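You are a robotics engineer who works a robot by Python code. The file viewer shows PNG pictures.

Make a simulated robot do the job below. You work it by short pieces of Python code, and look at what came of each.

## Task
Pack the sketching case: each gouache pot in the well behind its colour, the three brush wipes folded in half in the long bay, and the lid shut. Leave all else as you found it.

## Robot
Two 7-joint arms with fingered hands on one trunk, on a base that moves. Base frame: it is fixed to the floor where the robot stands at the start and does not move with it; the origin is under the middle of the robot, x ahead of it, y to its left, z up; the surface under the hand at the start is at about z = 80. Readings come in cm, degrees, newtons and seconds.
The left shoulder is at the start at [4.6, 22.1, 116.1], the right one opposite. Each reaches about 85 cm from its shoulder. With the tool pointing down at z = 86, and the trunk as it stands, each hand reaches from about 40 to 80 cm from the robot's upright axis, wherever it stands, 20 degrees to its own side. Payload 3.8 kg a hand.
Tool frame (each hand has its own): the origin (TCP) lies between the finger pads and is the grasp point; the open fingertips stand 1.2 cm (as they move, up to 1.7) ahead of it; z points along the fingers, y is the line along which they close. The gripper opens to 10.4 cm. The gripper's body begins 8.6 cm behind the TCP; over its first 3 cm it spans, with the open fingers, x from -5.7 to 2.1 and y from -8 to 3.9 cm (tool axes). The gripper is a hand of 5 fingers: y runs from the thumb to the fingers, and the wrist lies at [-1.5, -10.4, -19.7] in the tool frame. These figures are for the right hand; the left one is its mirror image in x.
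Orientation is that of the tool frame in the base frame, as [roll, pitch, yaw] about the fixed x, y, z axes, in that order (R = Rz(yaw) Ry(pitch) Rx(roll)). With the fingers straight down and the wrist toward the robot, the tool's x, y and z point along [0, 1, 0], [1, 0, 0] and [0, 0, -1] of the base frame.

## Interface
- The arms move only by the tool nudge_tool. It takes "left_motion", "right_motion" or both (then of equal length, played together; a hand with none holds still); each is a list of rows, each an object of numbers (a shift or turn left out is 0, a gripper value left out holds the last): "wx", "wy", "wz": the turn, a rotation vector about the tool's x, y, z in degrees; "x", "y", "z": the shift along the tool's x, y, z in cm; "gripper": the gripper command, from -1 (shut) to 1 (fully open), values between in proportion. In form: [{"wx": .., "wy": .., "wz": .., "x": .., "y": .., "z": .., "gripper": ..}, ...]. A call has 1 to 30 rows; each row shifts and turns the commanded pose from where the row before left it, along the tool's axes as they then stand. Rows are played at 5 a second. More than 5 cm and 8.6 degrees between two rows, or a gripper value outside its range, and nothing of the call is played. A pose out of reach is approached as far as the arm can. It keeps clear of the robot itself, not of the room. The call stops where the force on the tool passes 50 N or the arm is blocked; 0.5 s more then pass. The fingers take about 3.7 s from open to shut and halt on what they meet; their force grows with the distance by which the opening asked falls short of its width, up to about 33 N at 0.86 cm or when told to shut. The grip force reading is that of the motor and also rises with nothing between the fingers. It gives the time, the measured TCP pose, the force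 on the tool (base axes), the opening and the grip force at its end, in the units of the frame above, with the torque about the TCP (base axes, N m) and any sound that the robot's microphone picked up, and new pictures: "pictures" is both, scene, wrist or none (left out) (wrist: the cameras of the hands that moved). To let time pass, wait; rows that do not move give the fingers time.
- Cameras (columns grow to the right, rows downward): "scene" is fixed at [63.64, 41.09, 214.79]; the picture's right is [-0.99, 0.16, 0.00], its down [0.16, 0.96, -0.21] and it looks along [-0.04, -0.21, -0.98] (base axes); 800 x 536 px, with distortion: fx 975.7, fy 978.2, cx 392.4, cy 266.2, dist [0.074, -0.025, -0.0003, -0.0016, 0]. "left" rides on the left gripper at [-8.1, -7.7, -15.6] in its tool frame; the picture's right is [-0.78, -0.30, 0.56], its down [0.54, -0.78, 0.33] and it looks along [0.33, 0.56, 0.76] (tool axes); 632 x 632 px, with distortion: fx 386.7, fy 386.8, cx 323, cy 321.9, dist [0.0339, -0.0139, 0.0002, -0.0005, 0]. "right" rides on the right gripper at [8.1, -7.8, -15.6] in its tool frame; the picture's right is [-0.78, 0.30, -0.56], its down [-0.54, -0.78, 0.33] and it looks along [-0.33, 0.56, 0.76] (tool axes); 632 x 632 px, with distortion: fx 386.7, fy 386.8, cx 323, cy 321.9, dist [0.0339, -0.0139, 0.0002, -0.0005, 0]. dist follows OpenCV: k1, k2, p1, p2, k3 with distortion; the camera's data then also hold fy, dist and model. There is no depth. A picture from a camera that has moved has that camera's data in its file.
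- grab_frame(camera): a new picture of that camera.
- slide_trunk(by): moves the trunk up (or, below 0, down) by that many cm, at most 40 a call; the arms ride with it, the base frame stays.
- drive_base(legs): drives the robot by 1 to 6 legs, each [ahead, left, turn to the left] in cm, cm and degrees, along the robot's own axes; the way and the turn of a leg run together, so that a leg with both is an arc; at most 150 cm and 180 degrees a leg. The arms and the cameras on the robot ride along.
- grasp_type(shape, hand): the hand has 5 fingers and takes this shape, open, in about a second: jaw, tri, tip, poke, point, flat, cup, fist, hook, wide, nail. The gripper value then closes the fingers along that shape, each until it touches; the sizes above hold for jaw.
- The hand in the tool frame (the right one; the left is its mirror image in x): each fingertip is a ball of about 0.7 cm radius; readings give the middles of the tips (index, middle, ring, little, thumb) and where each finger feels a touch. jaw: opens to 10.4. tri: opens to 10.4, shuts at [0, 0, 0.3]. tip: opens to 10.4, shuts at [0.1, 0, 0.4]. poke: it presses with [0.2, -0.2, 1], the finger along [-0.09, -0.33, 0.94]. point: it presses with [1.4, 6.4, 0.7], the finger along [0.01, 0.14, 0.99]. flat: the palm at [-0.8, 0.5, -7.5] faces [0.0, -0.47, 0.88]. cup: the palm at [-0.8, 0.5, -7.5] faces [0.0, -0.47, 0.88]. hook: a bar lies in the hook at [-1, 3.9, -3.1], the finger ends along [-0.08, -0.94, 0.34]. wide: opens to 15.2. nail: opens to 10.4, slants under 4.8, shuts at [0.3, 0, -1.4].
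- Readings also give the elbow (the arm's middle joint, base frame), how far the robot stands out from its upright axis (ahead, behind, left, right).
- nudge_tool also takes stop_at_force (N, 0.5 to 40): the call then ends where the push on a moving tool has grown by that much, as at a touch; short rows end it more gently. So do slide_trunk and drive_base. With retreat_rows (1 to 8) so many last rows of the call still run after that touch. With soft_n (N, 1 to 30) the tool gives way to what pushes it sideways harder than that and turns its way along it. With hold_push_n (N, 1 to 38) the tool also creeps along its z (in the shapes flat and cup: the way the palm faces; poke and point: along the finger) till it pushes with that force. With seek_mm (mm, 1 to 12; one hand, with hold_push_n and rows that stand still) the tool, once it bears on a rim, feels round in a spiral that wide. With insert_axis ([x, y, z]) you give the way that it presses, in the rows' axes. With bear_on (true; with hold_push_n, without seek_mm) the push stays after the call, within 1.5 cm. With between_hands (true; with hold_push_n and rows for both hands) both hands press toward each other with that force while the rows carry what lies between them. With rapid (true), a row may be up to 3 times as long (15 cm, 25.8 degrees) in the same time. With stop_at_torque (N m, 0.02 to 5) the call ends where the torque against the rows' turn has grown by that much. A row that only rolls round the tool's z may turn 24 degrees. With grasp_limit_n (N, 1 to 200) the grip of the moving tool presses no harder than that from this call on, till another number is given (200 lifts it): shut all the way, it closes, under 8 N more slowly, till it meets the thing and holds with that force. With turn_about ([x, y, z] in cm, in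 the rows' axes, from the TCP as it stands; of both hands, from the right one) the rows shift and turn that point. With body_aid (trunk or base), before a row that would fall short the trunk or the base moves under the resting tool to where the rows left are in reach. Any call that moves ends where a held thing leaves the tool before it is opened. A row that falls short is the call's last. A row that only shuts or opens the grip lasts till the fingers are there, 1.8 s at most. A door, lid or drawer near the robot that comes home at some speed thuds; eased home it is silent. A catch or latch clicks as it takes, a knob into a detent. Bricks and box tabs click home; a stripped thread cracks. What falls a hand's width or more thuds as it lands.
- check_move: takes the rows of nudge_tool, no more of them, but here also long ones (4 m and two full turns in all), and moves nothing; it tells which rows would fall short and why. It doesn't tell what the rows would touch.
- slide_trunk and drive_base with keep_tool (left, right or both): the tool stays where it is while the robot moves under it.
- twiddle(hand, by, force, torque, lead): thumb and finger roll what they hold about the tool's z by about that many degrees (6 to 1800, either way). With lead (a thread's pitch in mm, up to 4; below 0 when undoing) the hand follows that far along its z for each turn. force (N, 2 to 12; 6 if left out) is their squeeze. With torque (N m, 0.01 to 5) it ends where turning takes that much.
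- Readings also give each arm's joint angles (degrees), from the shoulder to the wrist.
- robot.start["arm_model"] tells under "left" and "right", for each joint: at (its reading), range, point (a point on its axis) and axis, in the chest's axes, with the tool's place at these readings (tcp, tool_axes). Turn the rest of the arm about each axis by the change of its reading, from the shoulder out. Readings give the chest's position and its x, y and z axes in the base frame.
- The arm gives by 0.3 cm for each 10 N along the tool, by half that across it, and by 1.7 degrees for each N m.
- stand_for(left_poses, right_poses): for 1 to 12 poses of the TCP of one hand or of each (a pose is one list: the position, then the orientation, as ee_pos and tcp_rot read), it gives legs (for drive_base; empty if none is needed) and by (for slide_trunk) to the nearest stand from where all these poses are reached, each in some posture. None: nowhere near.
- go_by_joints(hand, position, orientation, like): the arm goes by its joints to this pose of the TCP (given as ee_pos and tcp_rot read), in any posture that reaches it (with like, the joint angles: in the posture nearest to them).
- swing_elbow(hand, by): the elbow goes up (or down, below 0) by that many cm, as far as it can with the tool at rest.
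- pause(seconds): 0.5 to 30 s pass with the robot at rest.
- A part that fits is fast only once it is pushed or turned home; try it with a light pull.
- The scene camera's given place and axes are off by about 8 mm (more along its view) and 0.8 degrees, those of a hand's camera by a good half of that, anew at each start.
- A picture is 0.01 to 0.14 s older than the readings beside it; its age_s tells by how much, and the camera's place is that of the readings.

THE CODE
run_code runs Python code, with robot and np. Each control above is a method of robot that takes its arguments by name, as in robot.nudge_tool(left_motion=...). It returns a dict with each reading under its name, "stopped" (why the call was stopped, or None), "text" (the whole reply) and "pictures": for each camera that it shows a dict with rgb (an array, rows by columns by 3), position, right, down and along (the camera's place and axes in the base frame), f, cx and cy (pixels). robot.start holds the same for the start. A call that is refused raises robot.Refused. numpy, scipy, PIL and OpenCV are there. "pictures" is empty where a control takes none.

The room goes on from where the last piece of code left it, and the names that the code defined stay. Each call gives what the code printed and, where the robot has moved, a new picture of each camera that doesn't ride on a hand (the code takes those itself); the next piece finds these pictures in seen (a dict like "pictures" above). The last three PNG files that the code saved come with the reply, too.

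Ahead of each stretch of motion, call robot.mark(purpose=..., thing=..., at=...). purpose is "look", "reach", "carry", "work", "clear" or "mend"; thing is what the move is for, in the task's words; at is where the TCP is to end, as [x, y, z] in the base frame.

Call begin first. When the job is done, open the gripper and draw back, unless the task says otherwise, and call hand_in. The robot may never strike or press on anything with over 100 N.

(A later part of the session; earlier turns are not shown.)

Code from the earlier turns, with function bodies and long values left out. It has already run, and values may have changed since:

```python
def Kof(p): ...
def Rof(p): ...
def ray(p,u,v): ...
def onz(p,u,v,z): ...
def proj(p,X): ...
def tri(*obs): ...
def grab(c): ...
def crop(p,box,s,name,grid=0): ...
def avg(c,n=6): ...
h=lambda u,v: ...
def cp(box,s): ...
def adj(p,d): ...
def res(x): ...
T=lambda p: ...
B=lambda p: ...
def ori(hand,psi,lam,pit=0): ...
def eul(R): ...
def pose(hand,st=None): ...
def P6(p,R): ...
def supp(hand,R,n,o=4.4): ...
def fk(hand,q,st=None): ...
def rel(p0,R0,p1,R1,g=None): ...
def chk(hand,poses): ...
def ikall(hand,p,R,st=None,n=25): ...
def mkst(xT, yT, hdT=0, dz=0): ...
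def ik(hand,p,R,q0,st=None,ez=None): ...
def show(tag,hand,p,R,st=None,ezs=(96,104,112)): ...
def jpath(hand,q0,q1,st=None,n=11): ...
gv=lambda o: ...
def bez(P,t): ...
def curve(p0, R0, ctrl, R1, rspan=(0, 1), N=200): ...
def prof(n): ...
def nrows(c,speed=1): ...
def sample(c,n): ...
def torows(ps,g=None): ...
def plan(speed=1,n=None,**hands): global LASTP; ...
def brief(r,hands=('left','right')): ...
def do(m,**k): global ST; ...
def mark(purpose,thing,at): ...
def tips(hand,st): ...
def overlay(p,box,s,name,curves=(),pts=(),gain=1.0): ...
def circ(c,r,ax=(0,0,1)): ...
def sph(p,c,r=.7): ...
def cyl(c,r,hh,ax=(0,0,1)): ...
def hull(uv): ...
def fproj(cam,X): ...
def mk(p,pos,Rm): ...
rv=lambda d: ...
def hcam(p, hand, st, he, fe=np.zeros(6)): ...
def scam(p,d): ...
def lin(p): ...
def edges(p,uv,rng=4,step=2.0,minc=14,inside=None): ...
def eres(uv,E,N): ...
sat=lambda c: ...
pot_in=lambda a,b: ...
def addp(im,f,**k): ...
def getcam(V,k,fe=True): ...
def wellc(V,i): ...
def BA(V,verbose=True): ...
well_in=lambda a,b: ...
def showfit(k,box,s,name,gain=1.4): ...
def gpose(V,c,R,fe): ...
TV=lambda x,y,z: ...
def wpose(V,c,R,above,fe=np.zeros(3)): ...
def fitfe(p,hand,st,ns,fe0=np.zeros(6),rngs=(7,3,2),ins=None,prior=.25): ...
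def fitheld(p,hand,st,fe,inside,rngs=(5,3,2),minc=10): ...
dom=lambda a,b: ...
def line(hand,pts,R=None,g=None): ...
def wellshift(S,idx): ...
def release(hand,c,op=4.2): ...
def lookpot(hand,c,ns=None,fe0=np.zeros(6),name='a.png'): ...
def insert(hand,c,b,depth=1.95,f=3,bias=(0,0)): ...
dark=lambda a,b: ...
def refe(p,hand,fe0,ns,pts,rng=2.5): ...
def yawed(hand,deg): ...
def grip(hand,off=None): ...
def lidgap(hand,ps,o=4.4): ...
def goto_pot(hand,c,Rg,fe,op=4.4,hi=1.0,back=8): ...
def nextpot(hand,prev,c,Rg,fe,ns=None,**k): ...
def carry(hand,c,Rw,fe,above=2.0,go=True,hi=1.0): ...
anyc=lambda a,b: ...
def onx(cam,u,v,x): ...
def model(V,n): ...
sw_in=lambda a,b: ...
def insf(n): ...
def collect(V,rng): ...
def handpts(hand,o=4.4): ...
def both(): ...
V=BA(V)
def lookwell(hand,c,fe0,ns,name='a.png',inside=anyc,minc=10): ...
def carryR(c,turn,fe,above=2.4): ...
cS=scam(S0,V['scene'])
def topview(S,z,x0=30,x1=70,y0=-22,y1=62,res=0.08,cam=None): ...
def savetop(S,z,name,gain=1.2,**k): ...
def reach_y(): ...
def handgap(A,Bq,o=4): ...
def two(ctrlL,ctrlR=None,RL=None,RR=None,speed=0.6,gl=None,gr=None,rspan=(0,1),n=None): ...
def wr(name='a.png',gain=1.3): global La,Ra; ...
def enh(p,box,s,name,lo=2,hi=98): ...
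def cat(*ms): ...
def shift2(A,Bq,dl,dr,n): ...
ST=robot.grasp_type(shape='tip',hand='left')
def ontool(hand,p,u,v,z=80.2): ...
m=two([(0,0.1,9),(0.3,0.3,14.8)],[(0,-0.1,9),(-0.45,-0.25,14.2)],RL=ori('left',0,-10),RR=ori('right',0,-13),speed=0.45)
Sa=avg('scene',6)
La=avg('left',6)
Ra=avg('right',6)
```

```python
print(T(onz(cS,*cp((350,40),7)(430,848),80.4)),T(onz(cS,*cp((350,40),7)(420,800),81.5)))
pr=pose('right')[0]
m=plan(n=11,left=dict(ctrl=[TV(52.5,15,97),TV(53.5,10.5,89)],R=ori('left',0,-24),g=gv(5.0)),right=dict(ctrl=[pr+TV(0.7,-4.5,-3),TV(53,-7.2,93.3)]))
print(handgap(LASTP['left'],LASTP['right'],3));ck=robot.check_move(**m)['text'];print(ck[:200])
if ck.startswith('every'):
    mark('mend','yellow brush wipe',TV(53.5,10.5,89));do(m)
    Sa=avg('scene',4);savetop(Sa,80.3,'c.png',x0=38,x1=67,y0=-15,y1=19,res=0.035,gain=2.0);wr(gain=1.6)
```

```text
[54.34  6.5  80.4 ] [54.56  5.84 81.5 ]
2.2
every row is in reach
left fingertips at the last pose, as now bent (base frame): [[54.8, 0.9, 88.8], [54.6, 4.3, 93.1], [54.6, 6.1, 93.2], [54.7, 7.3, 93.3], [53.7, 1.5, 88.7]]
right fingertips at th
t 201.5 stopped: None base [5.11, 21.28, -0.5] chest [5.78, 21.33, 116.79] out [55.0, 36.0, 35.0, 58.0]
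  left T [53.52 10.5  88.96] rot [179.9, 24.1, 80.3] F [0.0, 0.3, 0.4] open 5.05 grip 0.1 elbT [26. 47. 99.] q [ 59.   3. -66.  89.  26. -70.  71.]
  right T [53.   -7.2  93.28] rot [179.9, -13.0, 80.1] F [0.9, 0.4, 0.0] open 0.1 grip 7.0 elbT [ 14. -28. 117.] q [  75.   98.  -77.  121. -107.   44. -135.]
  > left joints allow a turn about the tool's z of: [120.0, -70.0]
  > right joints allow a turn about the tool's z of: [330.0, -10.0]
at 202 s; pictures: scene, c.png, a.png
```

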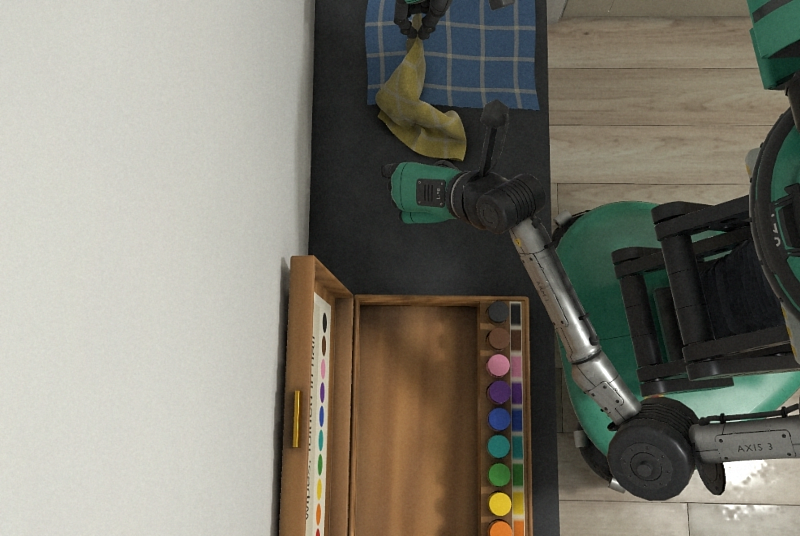

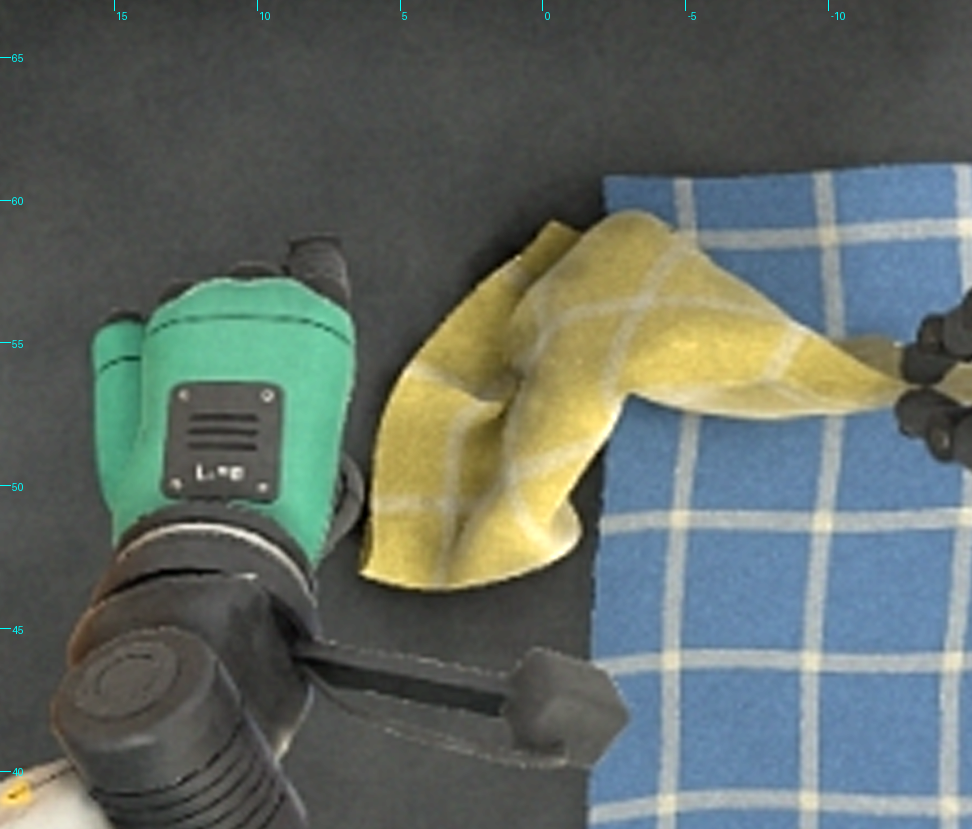

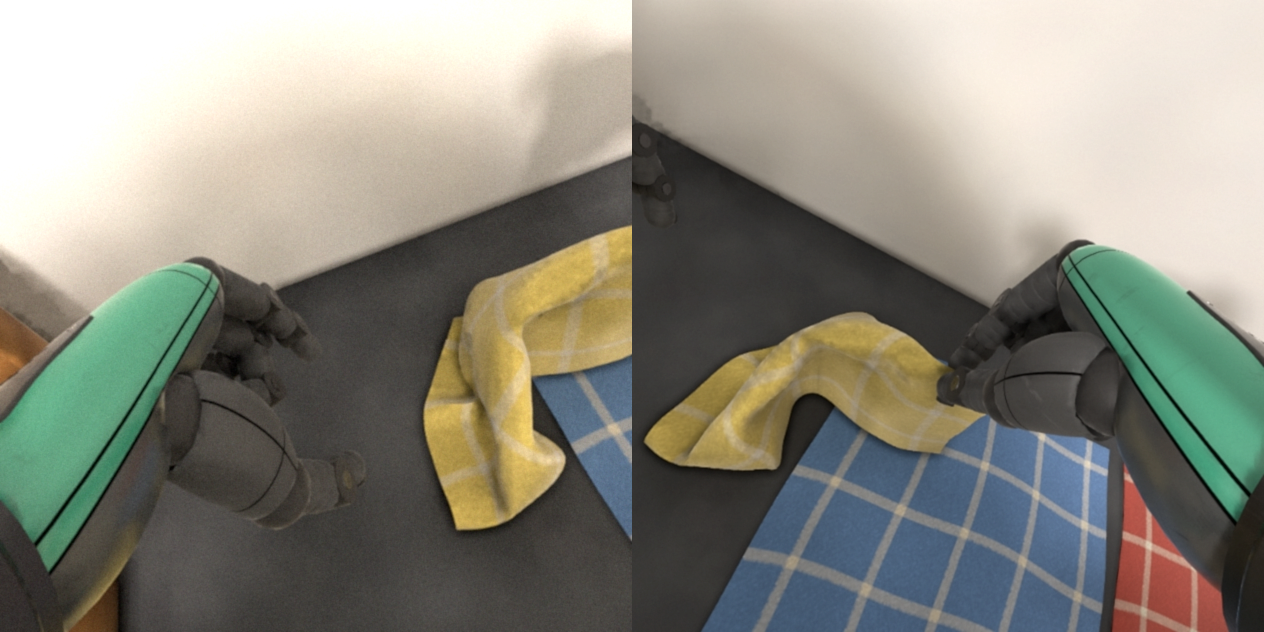

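```python
La=avg('left',8);Ra=avg('right',8);Sa=avg('scene',8)
overlay(La,(400,210,632,550),3.8,'a.png',gain=1.9);overlay(Ra,(0,290,360,490),3.8,'b.png',gain=2.4);overlay(Sa,(360,20,480,175),8,'c.png',gain=2.3)
```

```text
at 202 s; pictures: a.png, b.png, c.png
```

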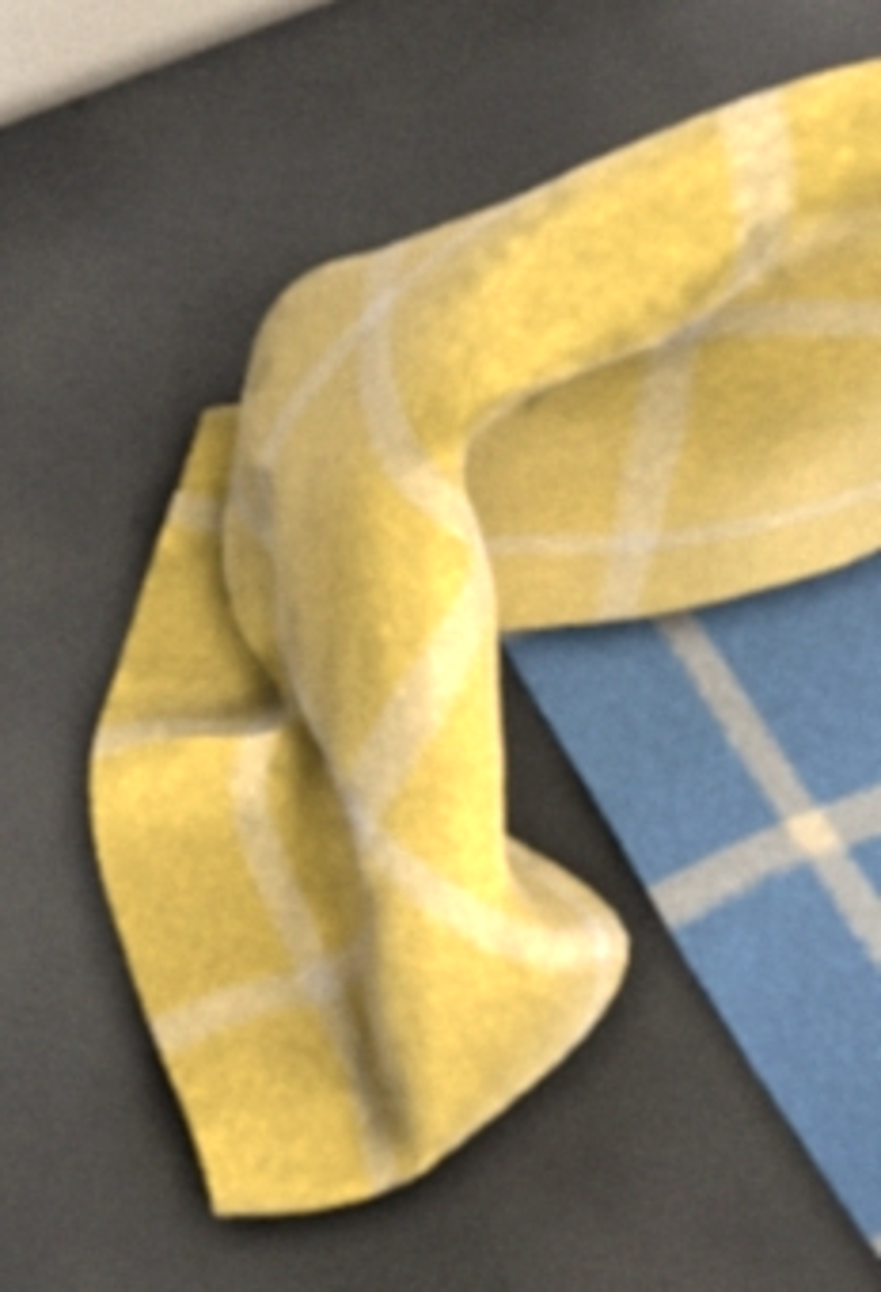

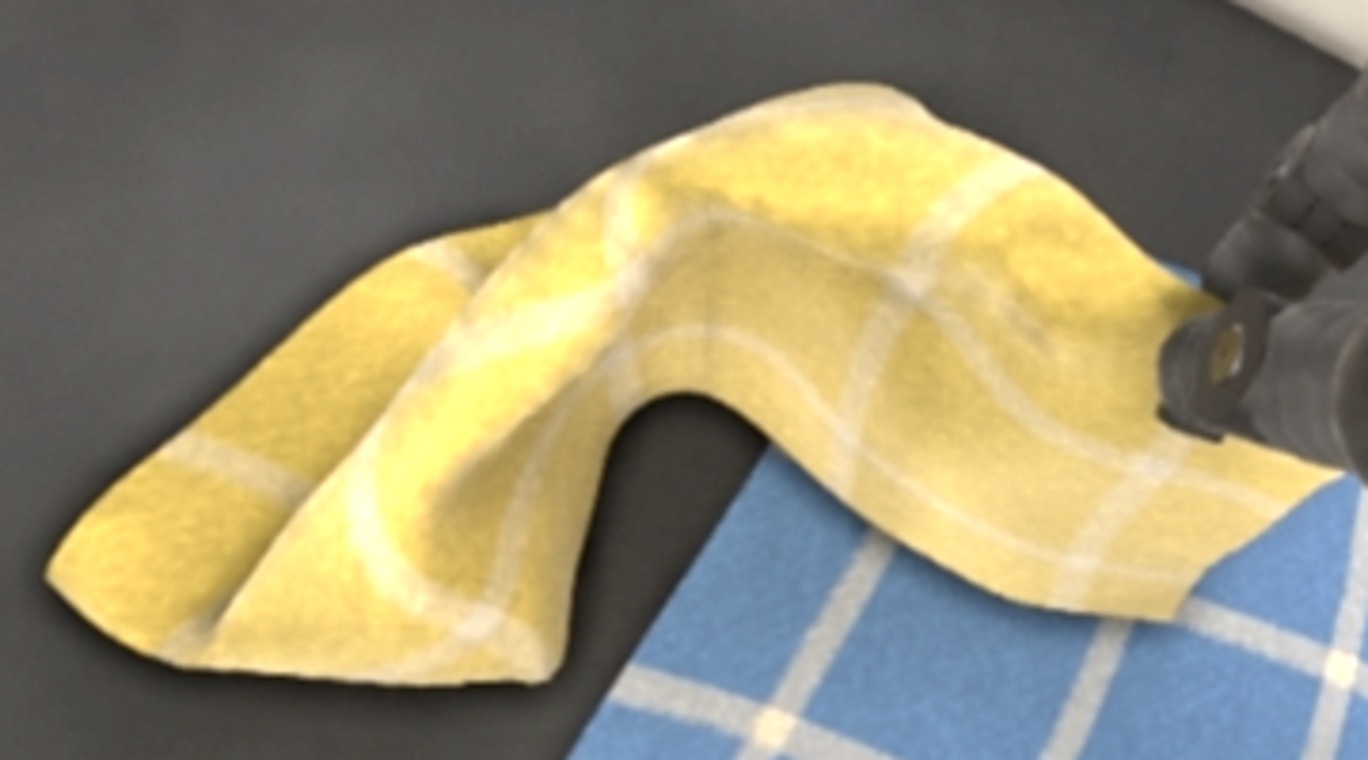

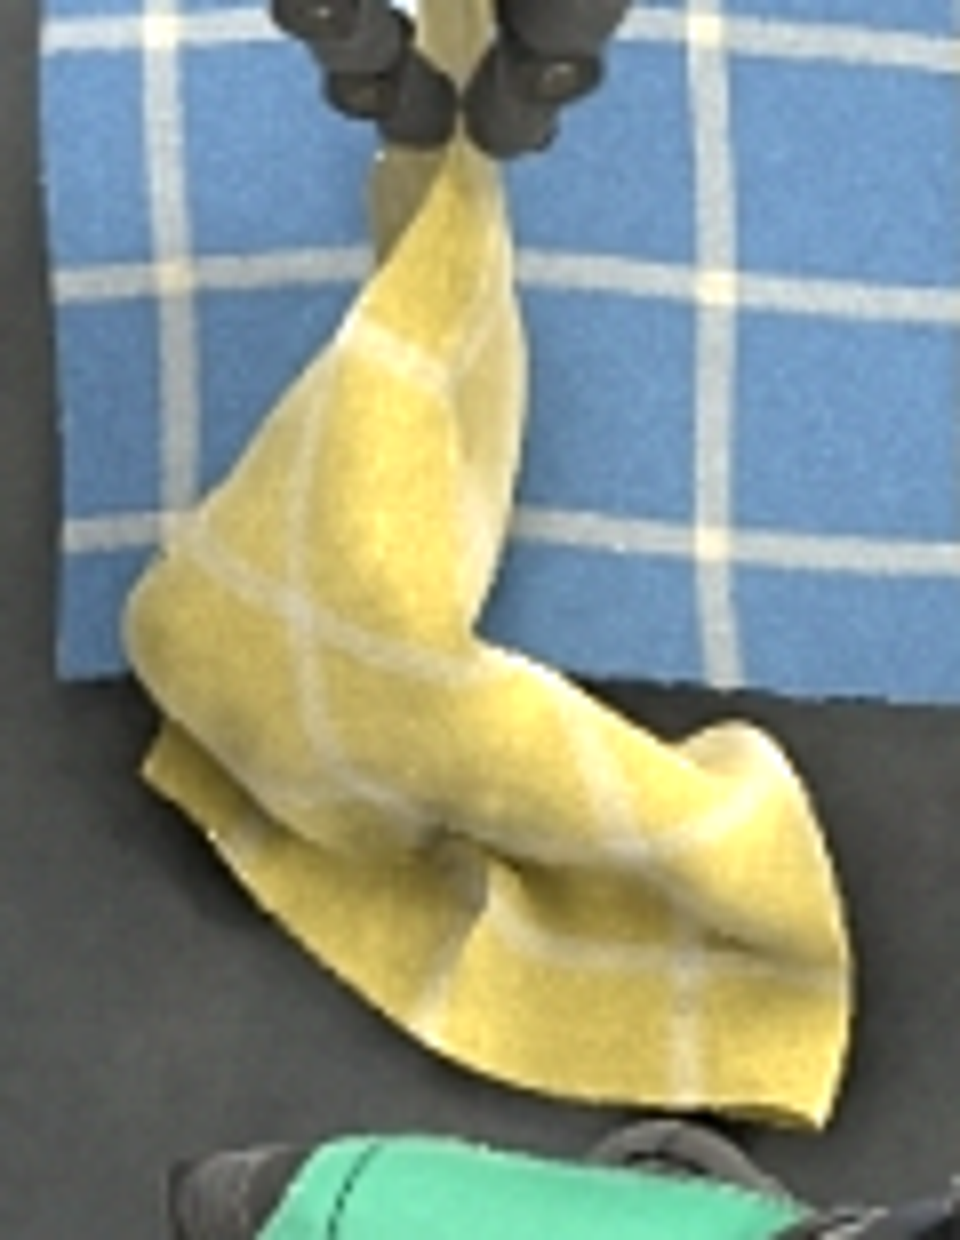

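```python
FEL=np.array([0,.17,.05,0,0,0]);FER=np.array([-.05,-.12,-.07,0,0,0])
cl=hcam(La,'left',ST,V['left'],FEL);cr=hcam(Ra,'right',ST,V['right'],FER)
kl=cp((400,210),3.8);kr=cp((0,290),3.8);ks=cp((360,20),8)
for n,a,b,c in [('corner',(215,1215),(47,578),(826,1127)),('e4',(158,1030),(175,447),(683,1105)),('c44',(322,980),None,(686,955)),('e3',(95,748),(425,250),(425,1025)),('c43',(255,735),None,(490,905)),('e2',(175,508),None,(215,835)),('crease',(205,408),None,(142,772)),('nearedge t4',(385,1190),(175,660),(848,970)),('bulge',(628,940),(550,680),(745,725)),('c33',(360,820),None,(630,855)),('c32',(262,480),None,(330,780)),('c22',(375,305),(640,165),(300,605)),('c13',(680,330),(910,280),None),('c14',(635,545),(850,445),None)]:
    oo=[(cam,*k_(*q)) for cam,k_,q in [(cl,kl,a),(cr,kr,b),(cS,ks,c)] if q is not None];X,e=tri(*oo);print(n,T(X),e)
print('NR corner ray',[T(onz(cr,*kr(1175,620),z)) for z in (80.5,82,84)])
```

```text
corner [46.96  6.41 80.61] [0.12, 0.15, 0.13]
e4 [49.47  6.04 80.74] [0.13, 0.04, 0.1]
c44 [49.37  3.08 80.17] [0.02, 0.02]
e3 [54.09  4.71 80.77] [0.09, 0.05, 0.05]
c43 [52.98  2.51 81.51] [0.13, 0.13]
e2 [57.91  1.13 80.58] [0.13, 0.13]
crease [59.25  0.04 81.36] [0.05, 0.05]
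nearedge t4 [46.52  3.95 81.56] [0.15, 0.11, 0.07]
bulge [48.29 -1.08 81.02] [0.1, 0.01, 0.1]
c33 [50.56  2.56 84.22] [0.14, 0.14]
c32 [55.84  1.31 84.74] [0.21, 0.21]
c22 [55.4   0.37 88.89] [0.48, 1.46, 1.04]
c13 [54.1  -3.32 88.63] [0.1, 0.1]
c14 [53.09 -3.77 83.64] [0.0, 0.0]
NR corner ray [array([ 53.5 , -11.35,  80.5 ]), array([ 53.06, -10.91,  82.  ]), array([ 52.48, -10.33,  84.  ])]
at 202 s; pictures: none, as the robot has not moved
```

```python
t=TV(47.9,4.75,81.75)
m=plan(n=7,left=dict(ctrl=[t+TV(0,1.5,4),t+TV(0,.5,1.5),t],R=ori('left',0,-24,0),g=gv(4.2)))
print(handgap(LASTP['left'],[pose('right')]*8,3));ck=robot.check_move(**m)['text'];print(ck[:200])
if ck.startswith('every'):
    mark('mend','yellow brush wipe',t);do(m)
    do({'left_motion':[{}]*5},hold_push_n=12);print(ST['left_torque'])
    La=avg('left',3);overlay(La,(230,250,530,550),3,'b.png',gain=1.9)
    do({'left_motion':[{'gripper':-1}]},hold_push_n=12,grasp_limit_n=15);print(ST['left_fingertips'])
    La=avg('left',3);overlay(La,(230,250,530,550),3,'a.png',gain=1.9)
```

```text
4.7
every row is in reach
left fingertips at the last pose, as now bent (base frame): [[51.1, -4.0, 81.4], [48.1, -0.6, 85.7], [48.1, 1.3, 85.9], [48.2, 2.5, 86.0], [44.7, -2.9, 81.5]]
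t 203.8 stopped: None base [5.11, 21.28, -0.5] chest [5.78, 21.33, 116.78] out [50.0, 36.0, 35.0, 58.0]
  left T [47.91  4.72 81.77] rot [179.8, 24.1, 80.2] F [0.1, 0.4, 0.3] open 4.3 grip 0.1 elbT [24. 44. 97.] q [ 53.  -2. -77.  86.  15. -66.  83.]
  > left joints allow a turn about the tool's z of: [50.0, -40.0]
t 205.3 stopped: None base [5.11, 21.28, -0.5] chest [5.71, 21.46, 116.78] out [50.0, 36.0, 35.0, 58.0]
  left T [47.94  4.45 81.36] rot [179.8, 24.2, 80.0] F [1.1, 4.6, 12.0] open 3.88 grip 0.0 elbT [24. 44. 97.] q [ 53.  -2. -77.  85.  15. -65.  82.]
  > left_mean force: [0.62, 3.49, 8.37]
  > left_touch: [-, -, -, -, [0.65, -3.09, 1.08]]
  > right_mean force: [0.51, 0.36, -0.11]
  > left joints allow a turn about the tool's z of: [50.0, -40.0]
[0.07, 0.2, -0.18]
t 208.6 stopped: None base [5.11, 21.28, -0.5] chest [5.7, 21.41, 116.78] out [50.0, 36.0, 35.0, 58.0]
  left T [47.83  4.22 81.44] rot [180.0, 24.2, 80.3] F [-0.9, 1.6, 11.2] open 0.0 grip 15.2 elbT [24. 44. 97.] q [ 53.  -3. -77.  85.  15. -65.  82.]
  > left_touch: [-, -, -, -, [0.64, -1.61, 1.28]]
  > left joints allow a turn about the tool's z of: [50.0, -40.0]
[[-0.2, 0.22, 0.24], [0.89, -0.45, -5.28], [2.5, -0.72, -6.11], [3.55, -0.72, -6.71], [-0.03, -1.18, 0.53]]
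at 209 s; pictures: scene, b.png, a.png
```

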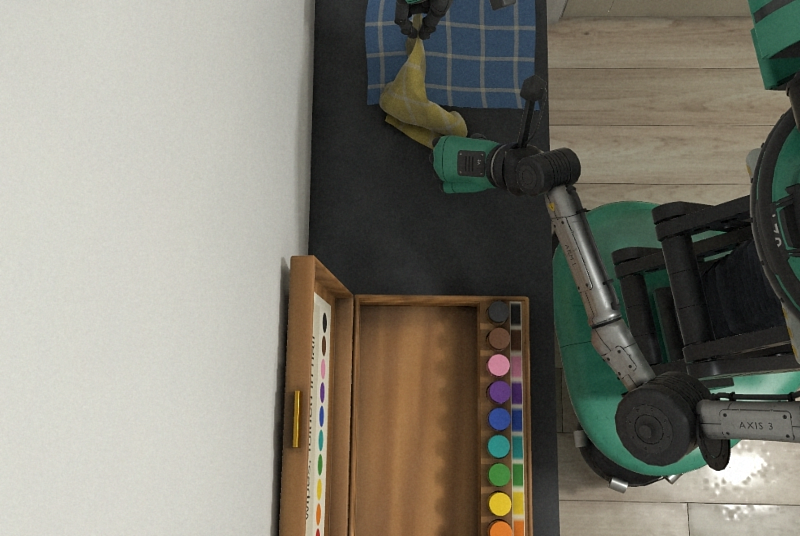

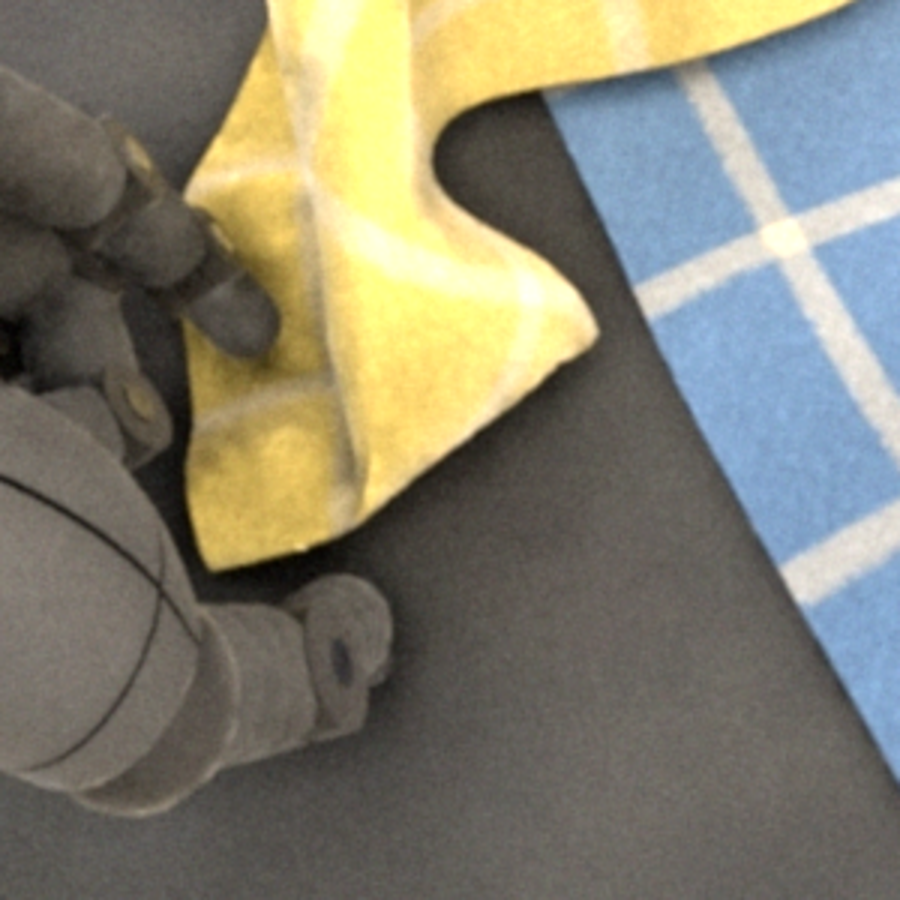

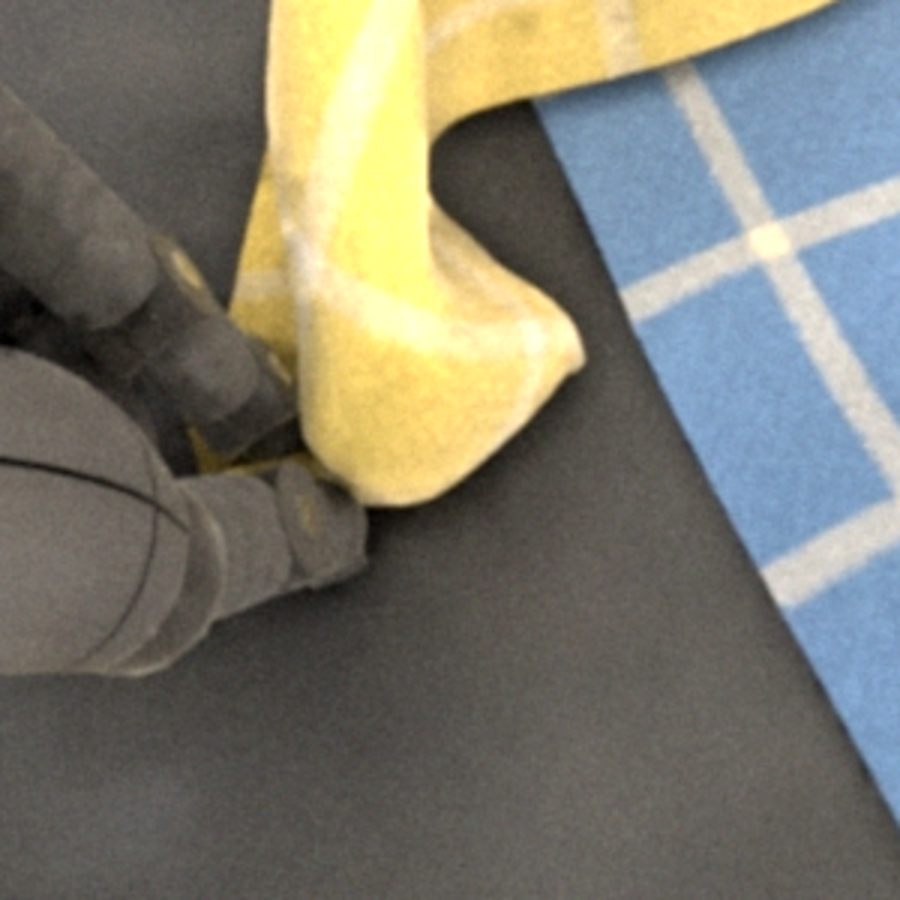

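```python
pl=pose('left')[0];pr=pose('right')[0]
m=plan(n=16,left=dict(ctrl=[pl+TV(0,1,9),TV(51,11,99),TV(55.5,18.5,104)],R=ori('left',0,-20)),right=dict(ctrl=[pr+TV(0.3,0.5,2),TV(54.5,-3,96.5),TV(56,1.3,96.5)]))
print(handgap(LASTP['left'],LASTP['right'],0),lidgap('left',LASTP['left'],0),max(np.linalg.norm(a[0]-b[0]) for a,b in zip(LASTP['left'],LASTP['right'])));ck=robot.check_move(**m)['text'];print(ck[:200])
if ck.startswith('every'):
    mark('mend','yellow brush wipe',TV(55.5,18.5,104));do(m);print(ST['left_fingertips']);wr(gain=1.6)
```

```text
0.8 7.1 18.770721882761993
every row is in reach
left fingertips at the last pose, as now bent (base frame): [[58.0, 8.6, 103.2], [57.9, 11.6, 108.1], [57.9, 13.3, 108.3], [58.1, 14.6, 108.5], [56.7, 9.0, 102.9]]
right fingerti
t 212.2 stopped: None base [5.11, 21.28, -0.5] chest [5.78, 21.37, 116.8] out [58.0, 36.0, 35.0, 58.0]
  left T [ 55.56  18.43 103.38] rot [-180.0, 19.9, 80.5] F [0.0, -0.3, -0.1] open 0.0 grip 6.6 elbT [ 29.  52. 107.] q [ 75.  10. -58.  94.  43. -84.  65.]
  right T [56.07  1.29 96.43] rot [-180.0, -13.0, 80.1] F [-0.2, 0.8, -0.1] open 0.1 grip 6.3 elbT [ 21. -26. 115.] q [  78.   82.  -71.  120. -114.   58. -123.]
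  > left joints allow a turn about the tool's z of: [130.0, -100.0]
  > right joints allow a turn about the tool's z of: [320.0, -30.0]
[[-0.2, 0.29, 0.47], [0.87, -0.16, -5.91], [2.51, -0.57, -6.66], [3.72, -0.48, -7.1], [0.01, -1.07, 0.54]]
at 213 s; pictures: scene, a.png
```

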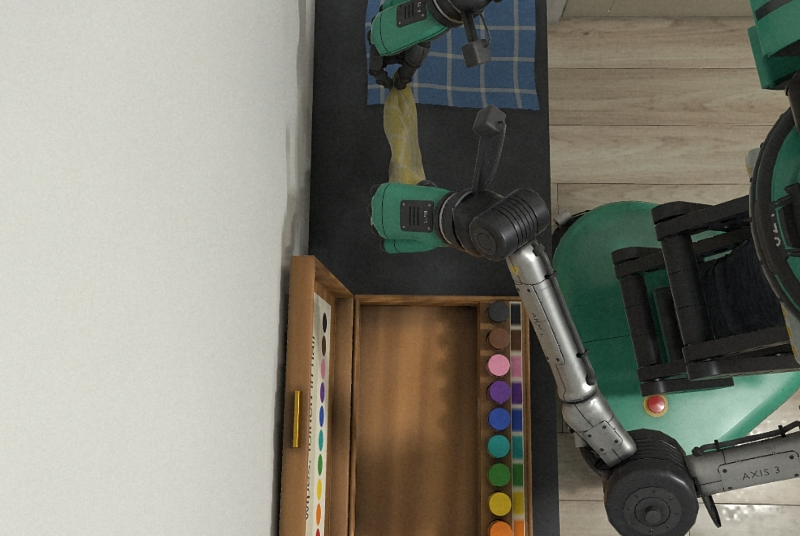

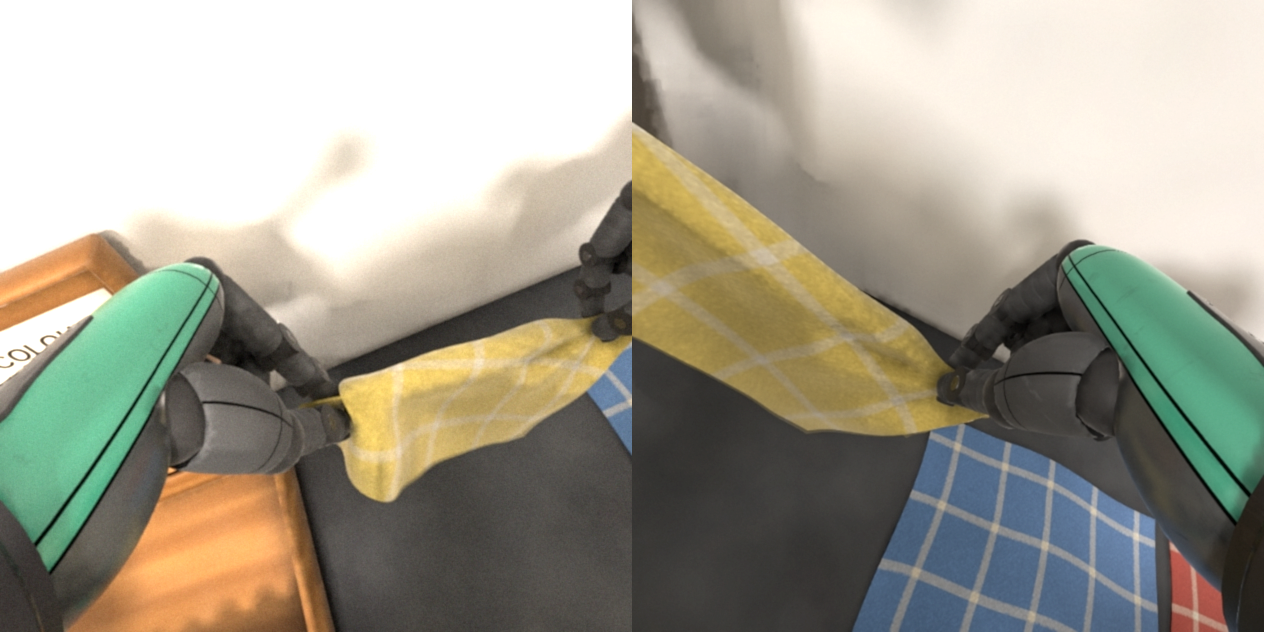

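```python
m=plan(n=15,left=dict(ctrl=[TV(47,18.8,101.5),TV(39.5,19.2,93),TV(37.2,19.3,84.5)],R=ori('left',0,-20)),right=dict(ctrl=[TV(52,1.6,95.5),TV(48,2,92),TV(46.5,2.3,88.5)]))
print(handgap(LASTP['left'],LASTP['right'],0),max(np.linalg.norm(a[0]-b[0]) for a,b in zip(LASTP['left'],LASTP['right'])));ck=robot.check_move(**m)['text'];print(ck[:300])
if ck.startswith('every'):
    mark('mend','yellow brush wipe',TV(37.2,19.3,84.5));do(m);wr(gain=1.6)
    Sa=avg('scene',3);savetop(Sa,80.2,'c.png',x0=32,x1=67,y0=-7,y1=27,res=0.035,gain=2)
```

```text
5.6 19.78610623644784
every row is in reach
left fingertips at the last pose, as now bent (base frame): [[40.2, 12.6, 84.2], [40.2, 15.8, 89.8], [40.2, 17.6, 89.9], [40.4, 18.8, 90.0], [38.8, 13.0, 84.1]]
right fingertips at the last pose, as now bent (base frame): [[47.6, -5.7, 88.1], [45.7, -7.6, 94.1], [45.1, -9.4, 94
t 217.8 stopped: None base [5.11, 21.28, -0.5] chest [5.83, 21.36, 116.69] out [45.0, 36.0, 40.0, 58.0]
  left T [37.16 19.4  84.52] rot [-179.9, 20.0, 80.2] F [0.3, -0.2, 0.3] open 0.0 grip 6.6 elbT [19. 59. 97.] q [ 49.  29. -78. 128.  16. -79.  85.]
  right T [46.55  2.2  88.47] rot [-180.0, -13.0, 80.1] F [0.6, 1.2, -0.2] open 0.1 grip 6.9 elbT [ 16. -28. 116.] q [  67.   94.  -79.  138. -135.   48. -104.]
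  > left joints allow a turn about the tool's z of: [60.0, -90.0]
  > right joints allow a turn about the tool's z of: [310.0, -20.0]
at 218 s; pictures: scene, a.png, c.png
```

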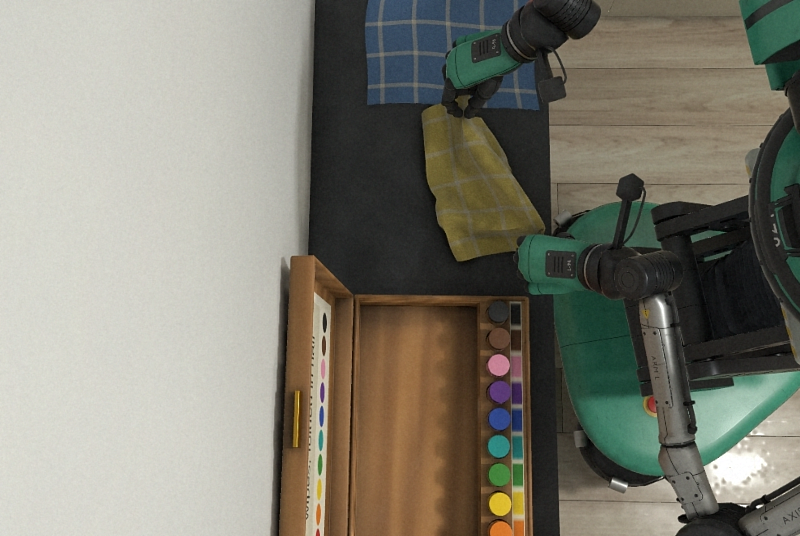

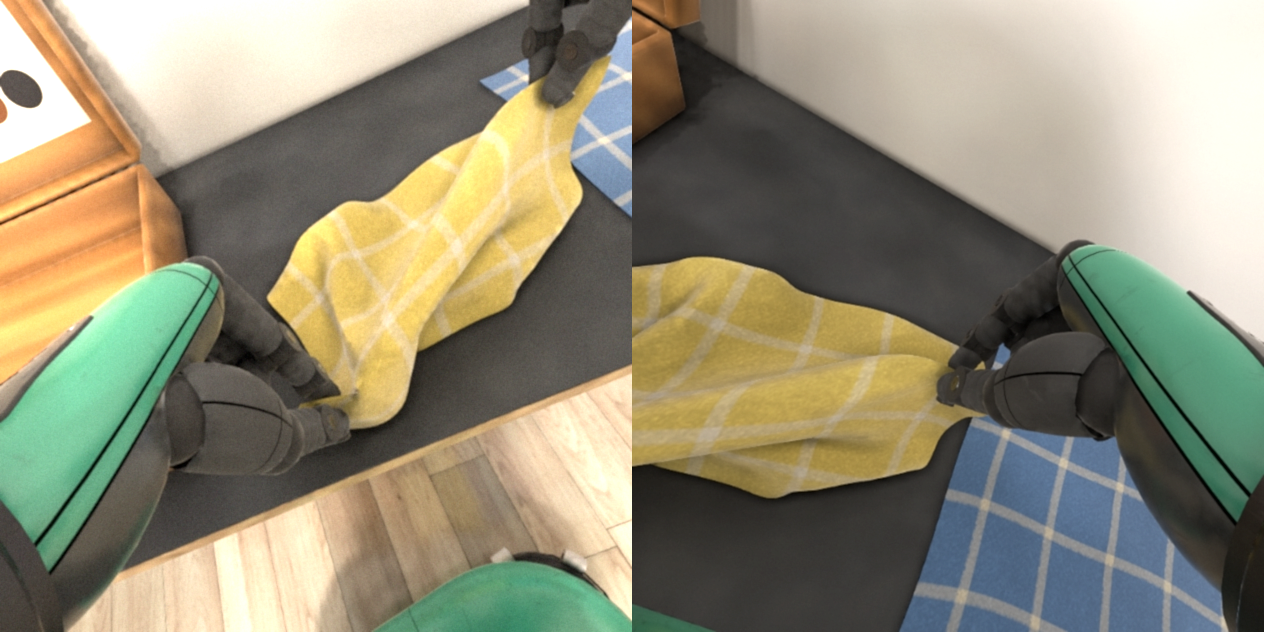

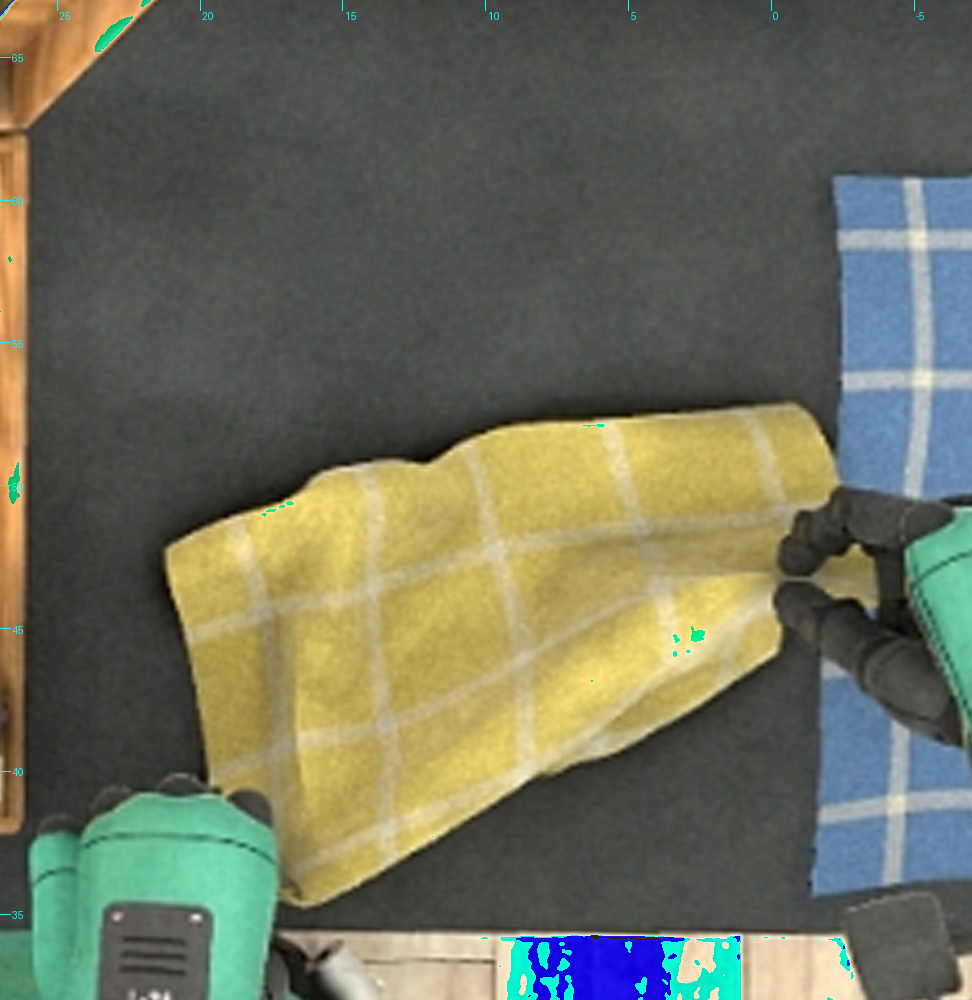

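```python
La=avg('left',8);Ra=avg('right',8);Sa=avg('scene',8)
overlay(La,(250,40,632,450),3.2,'a.png',gain=1.3);overlay(Ra,(0,240,380,520),3.5,'b.png',gain=2.0);overlay(Sa,(410,85,560,275),6.5,'c.png',gain=2.2)
```

```text
at 218 s; pictures: a.png, b.png, c.png
```

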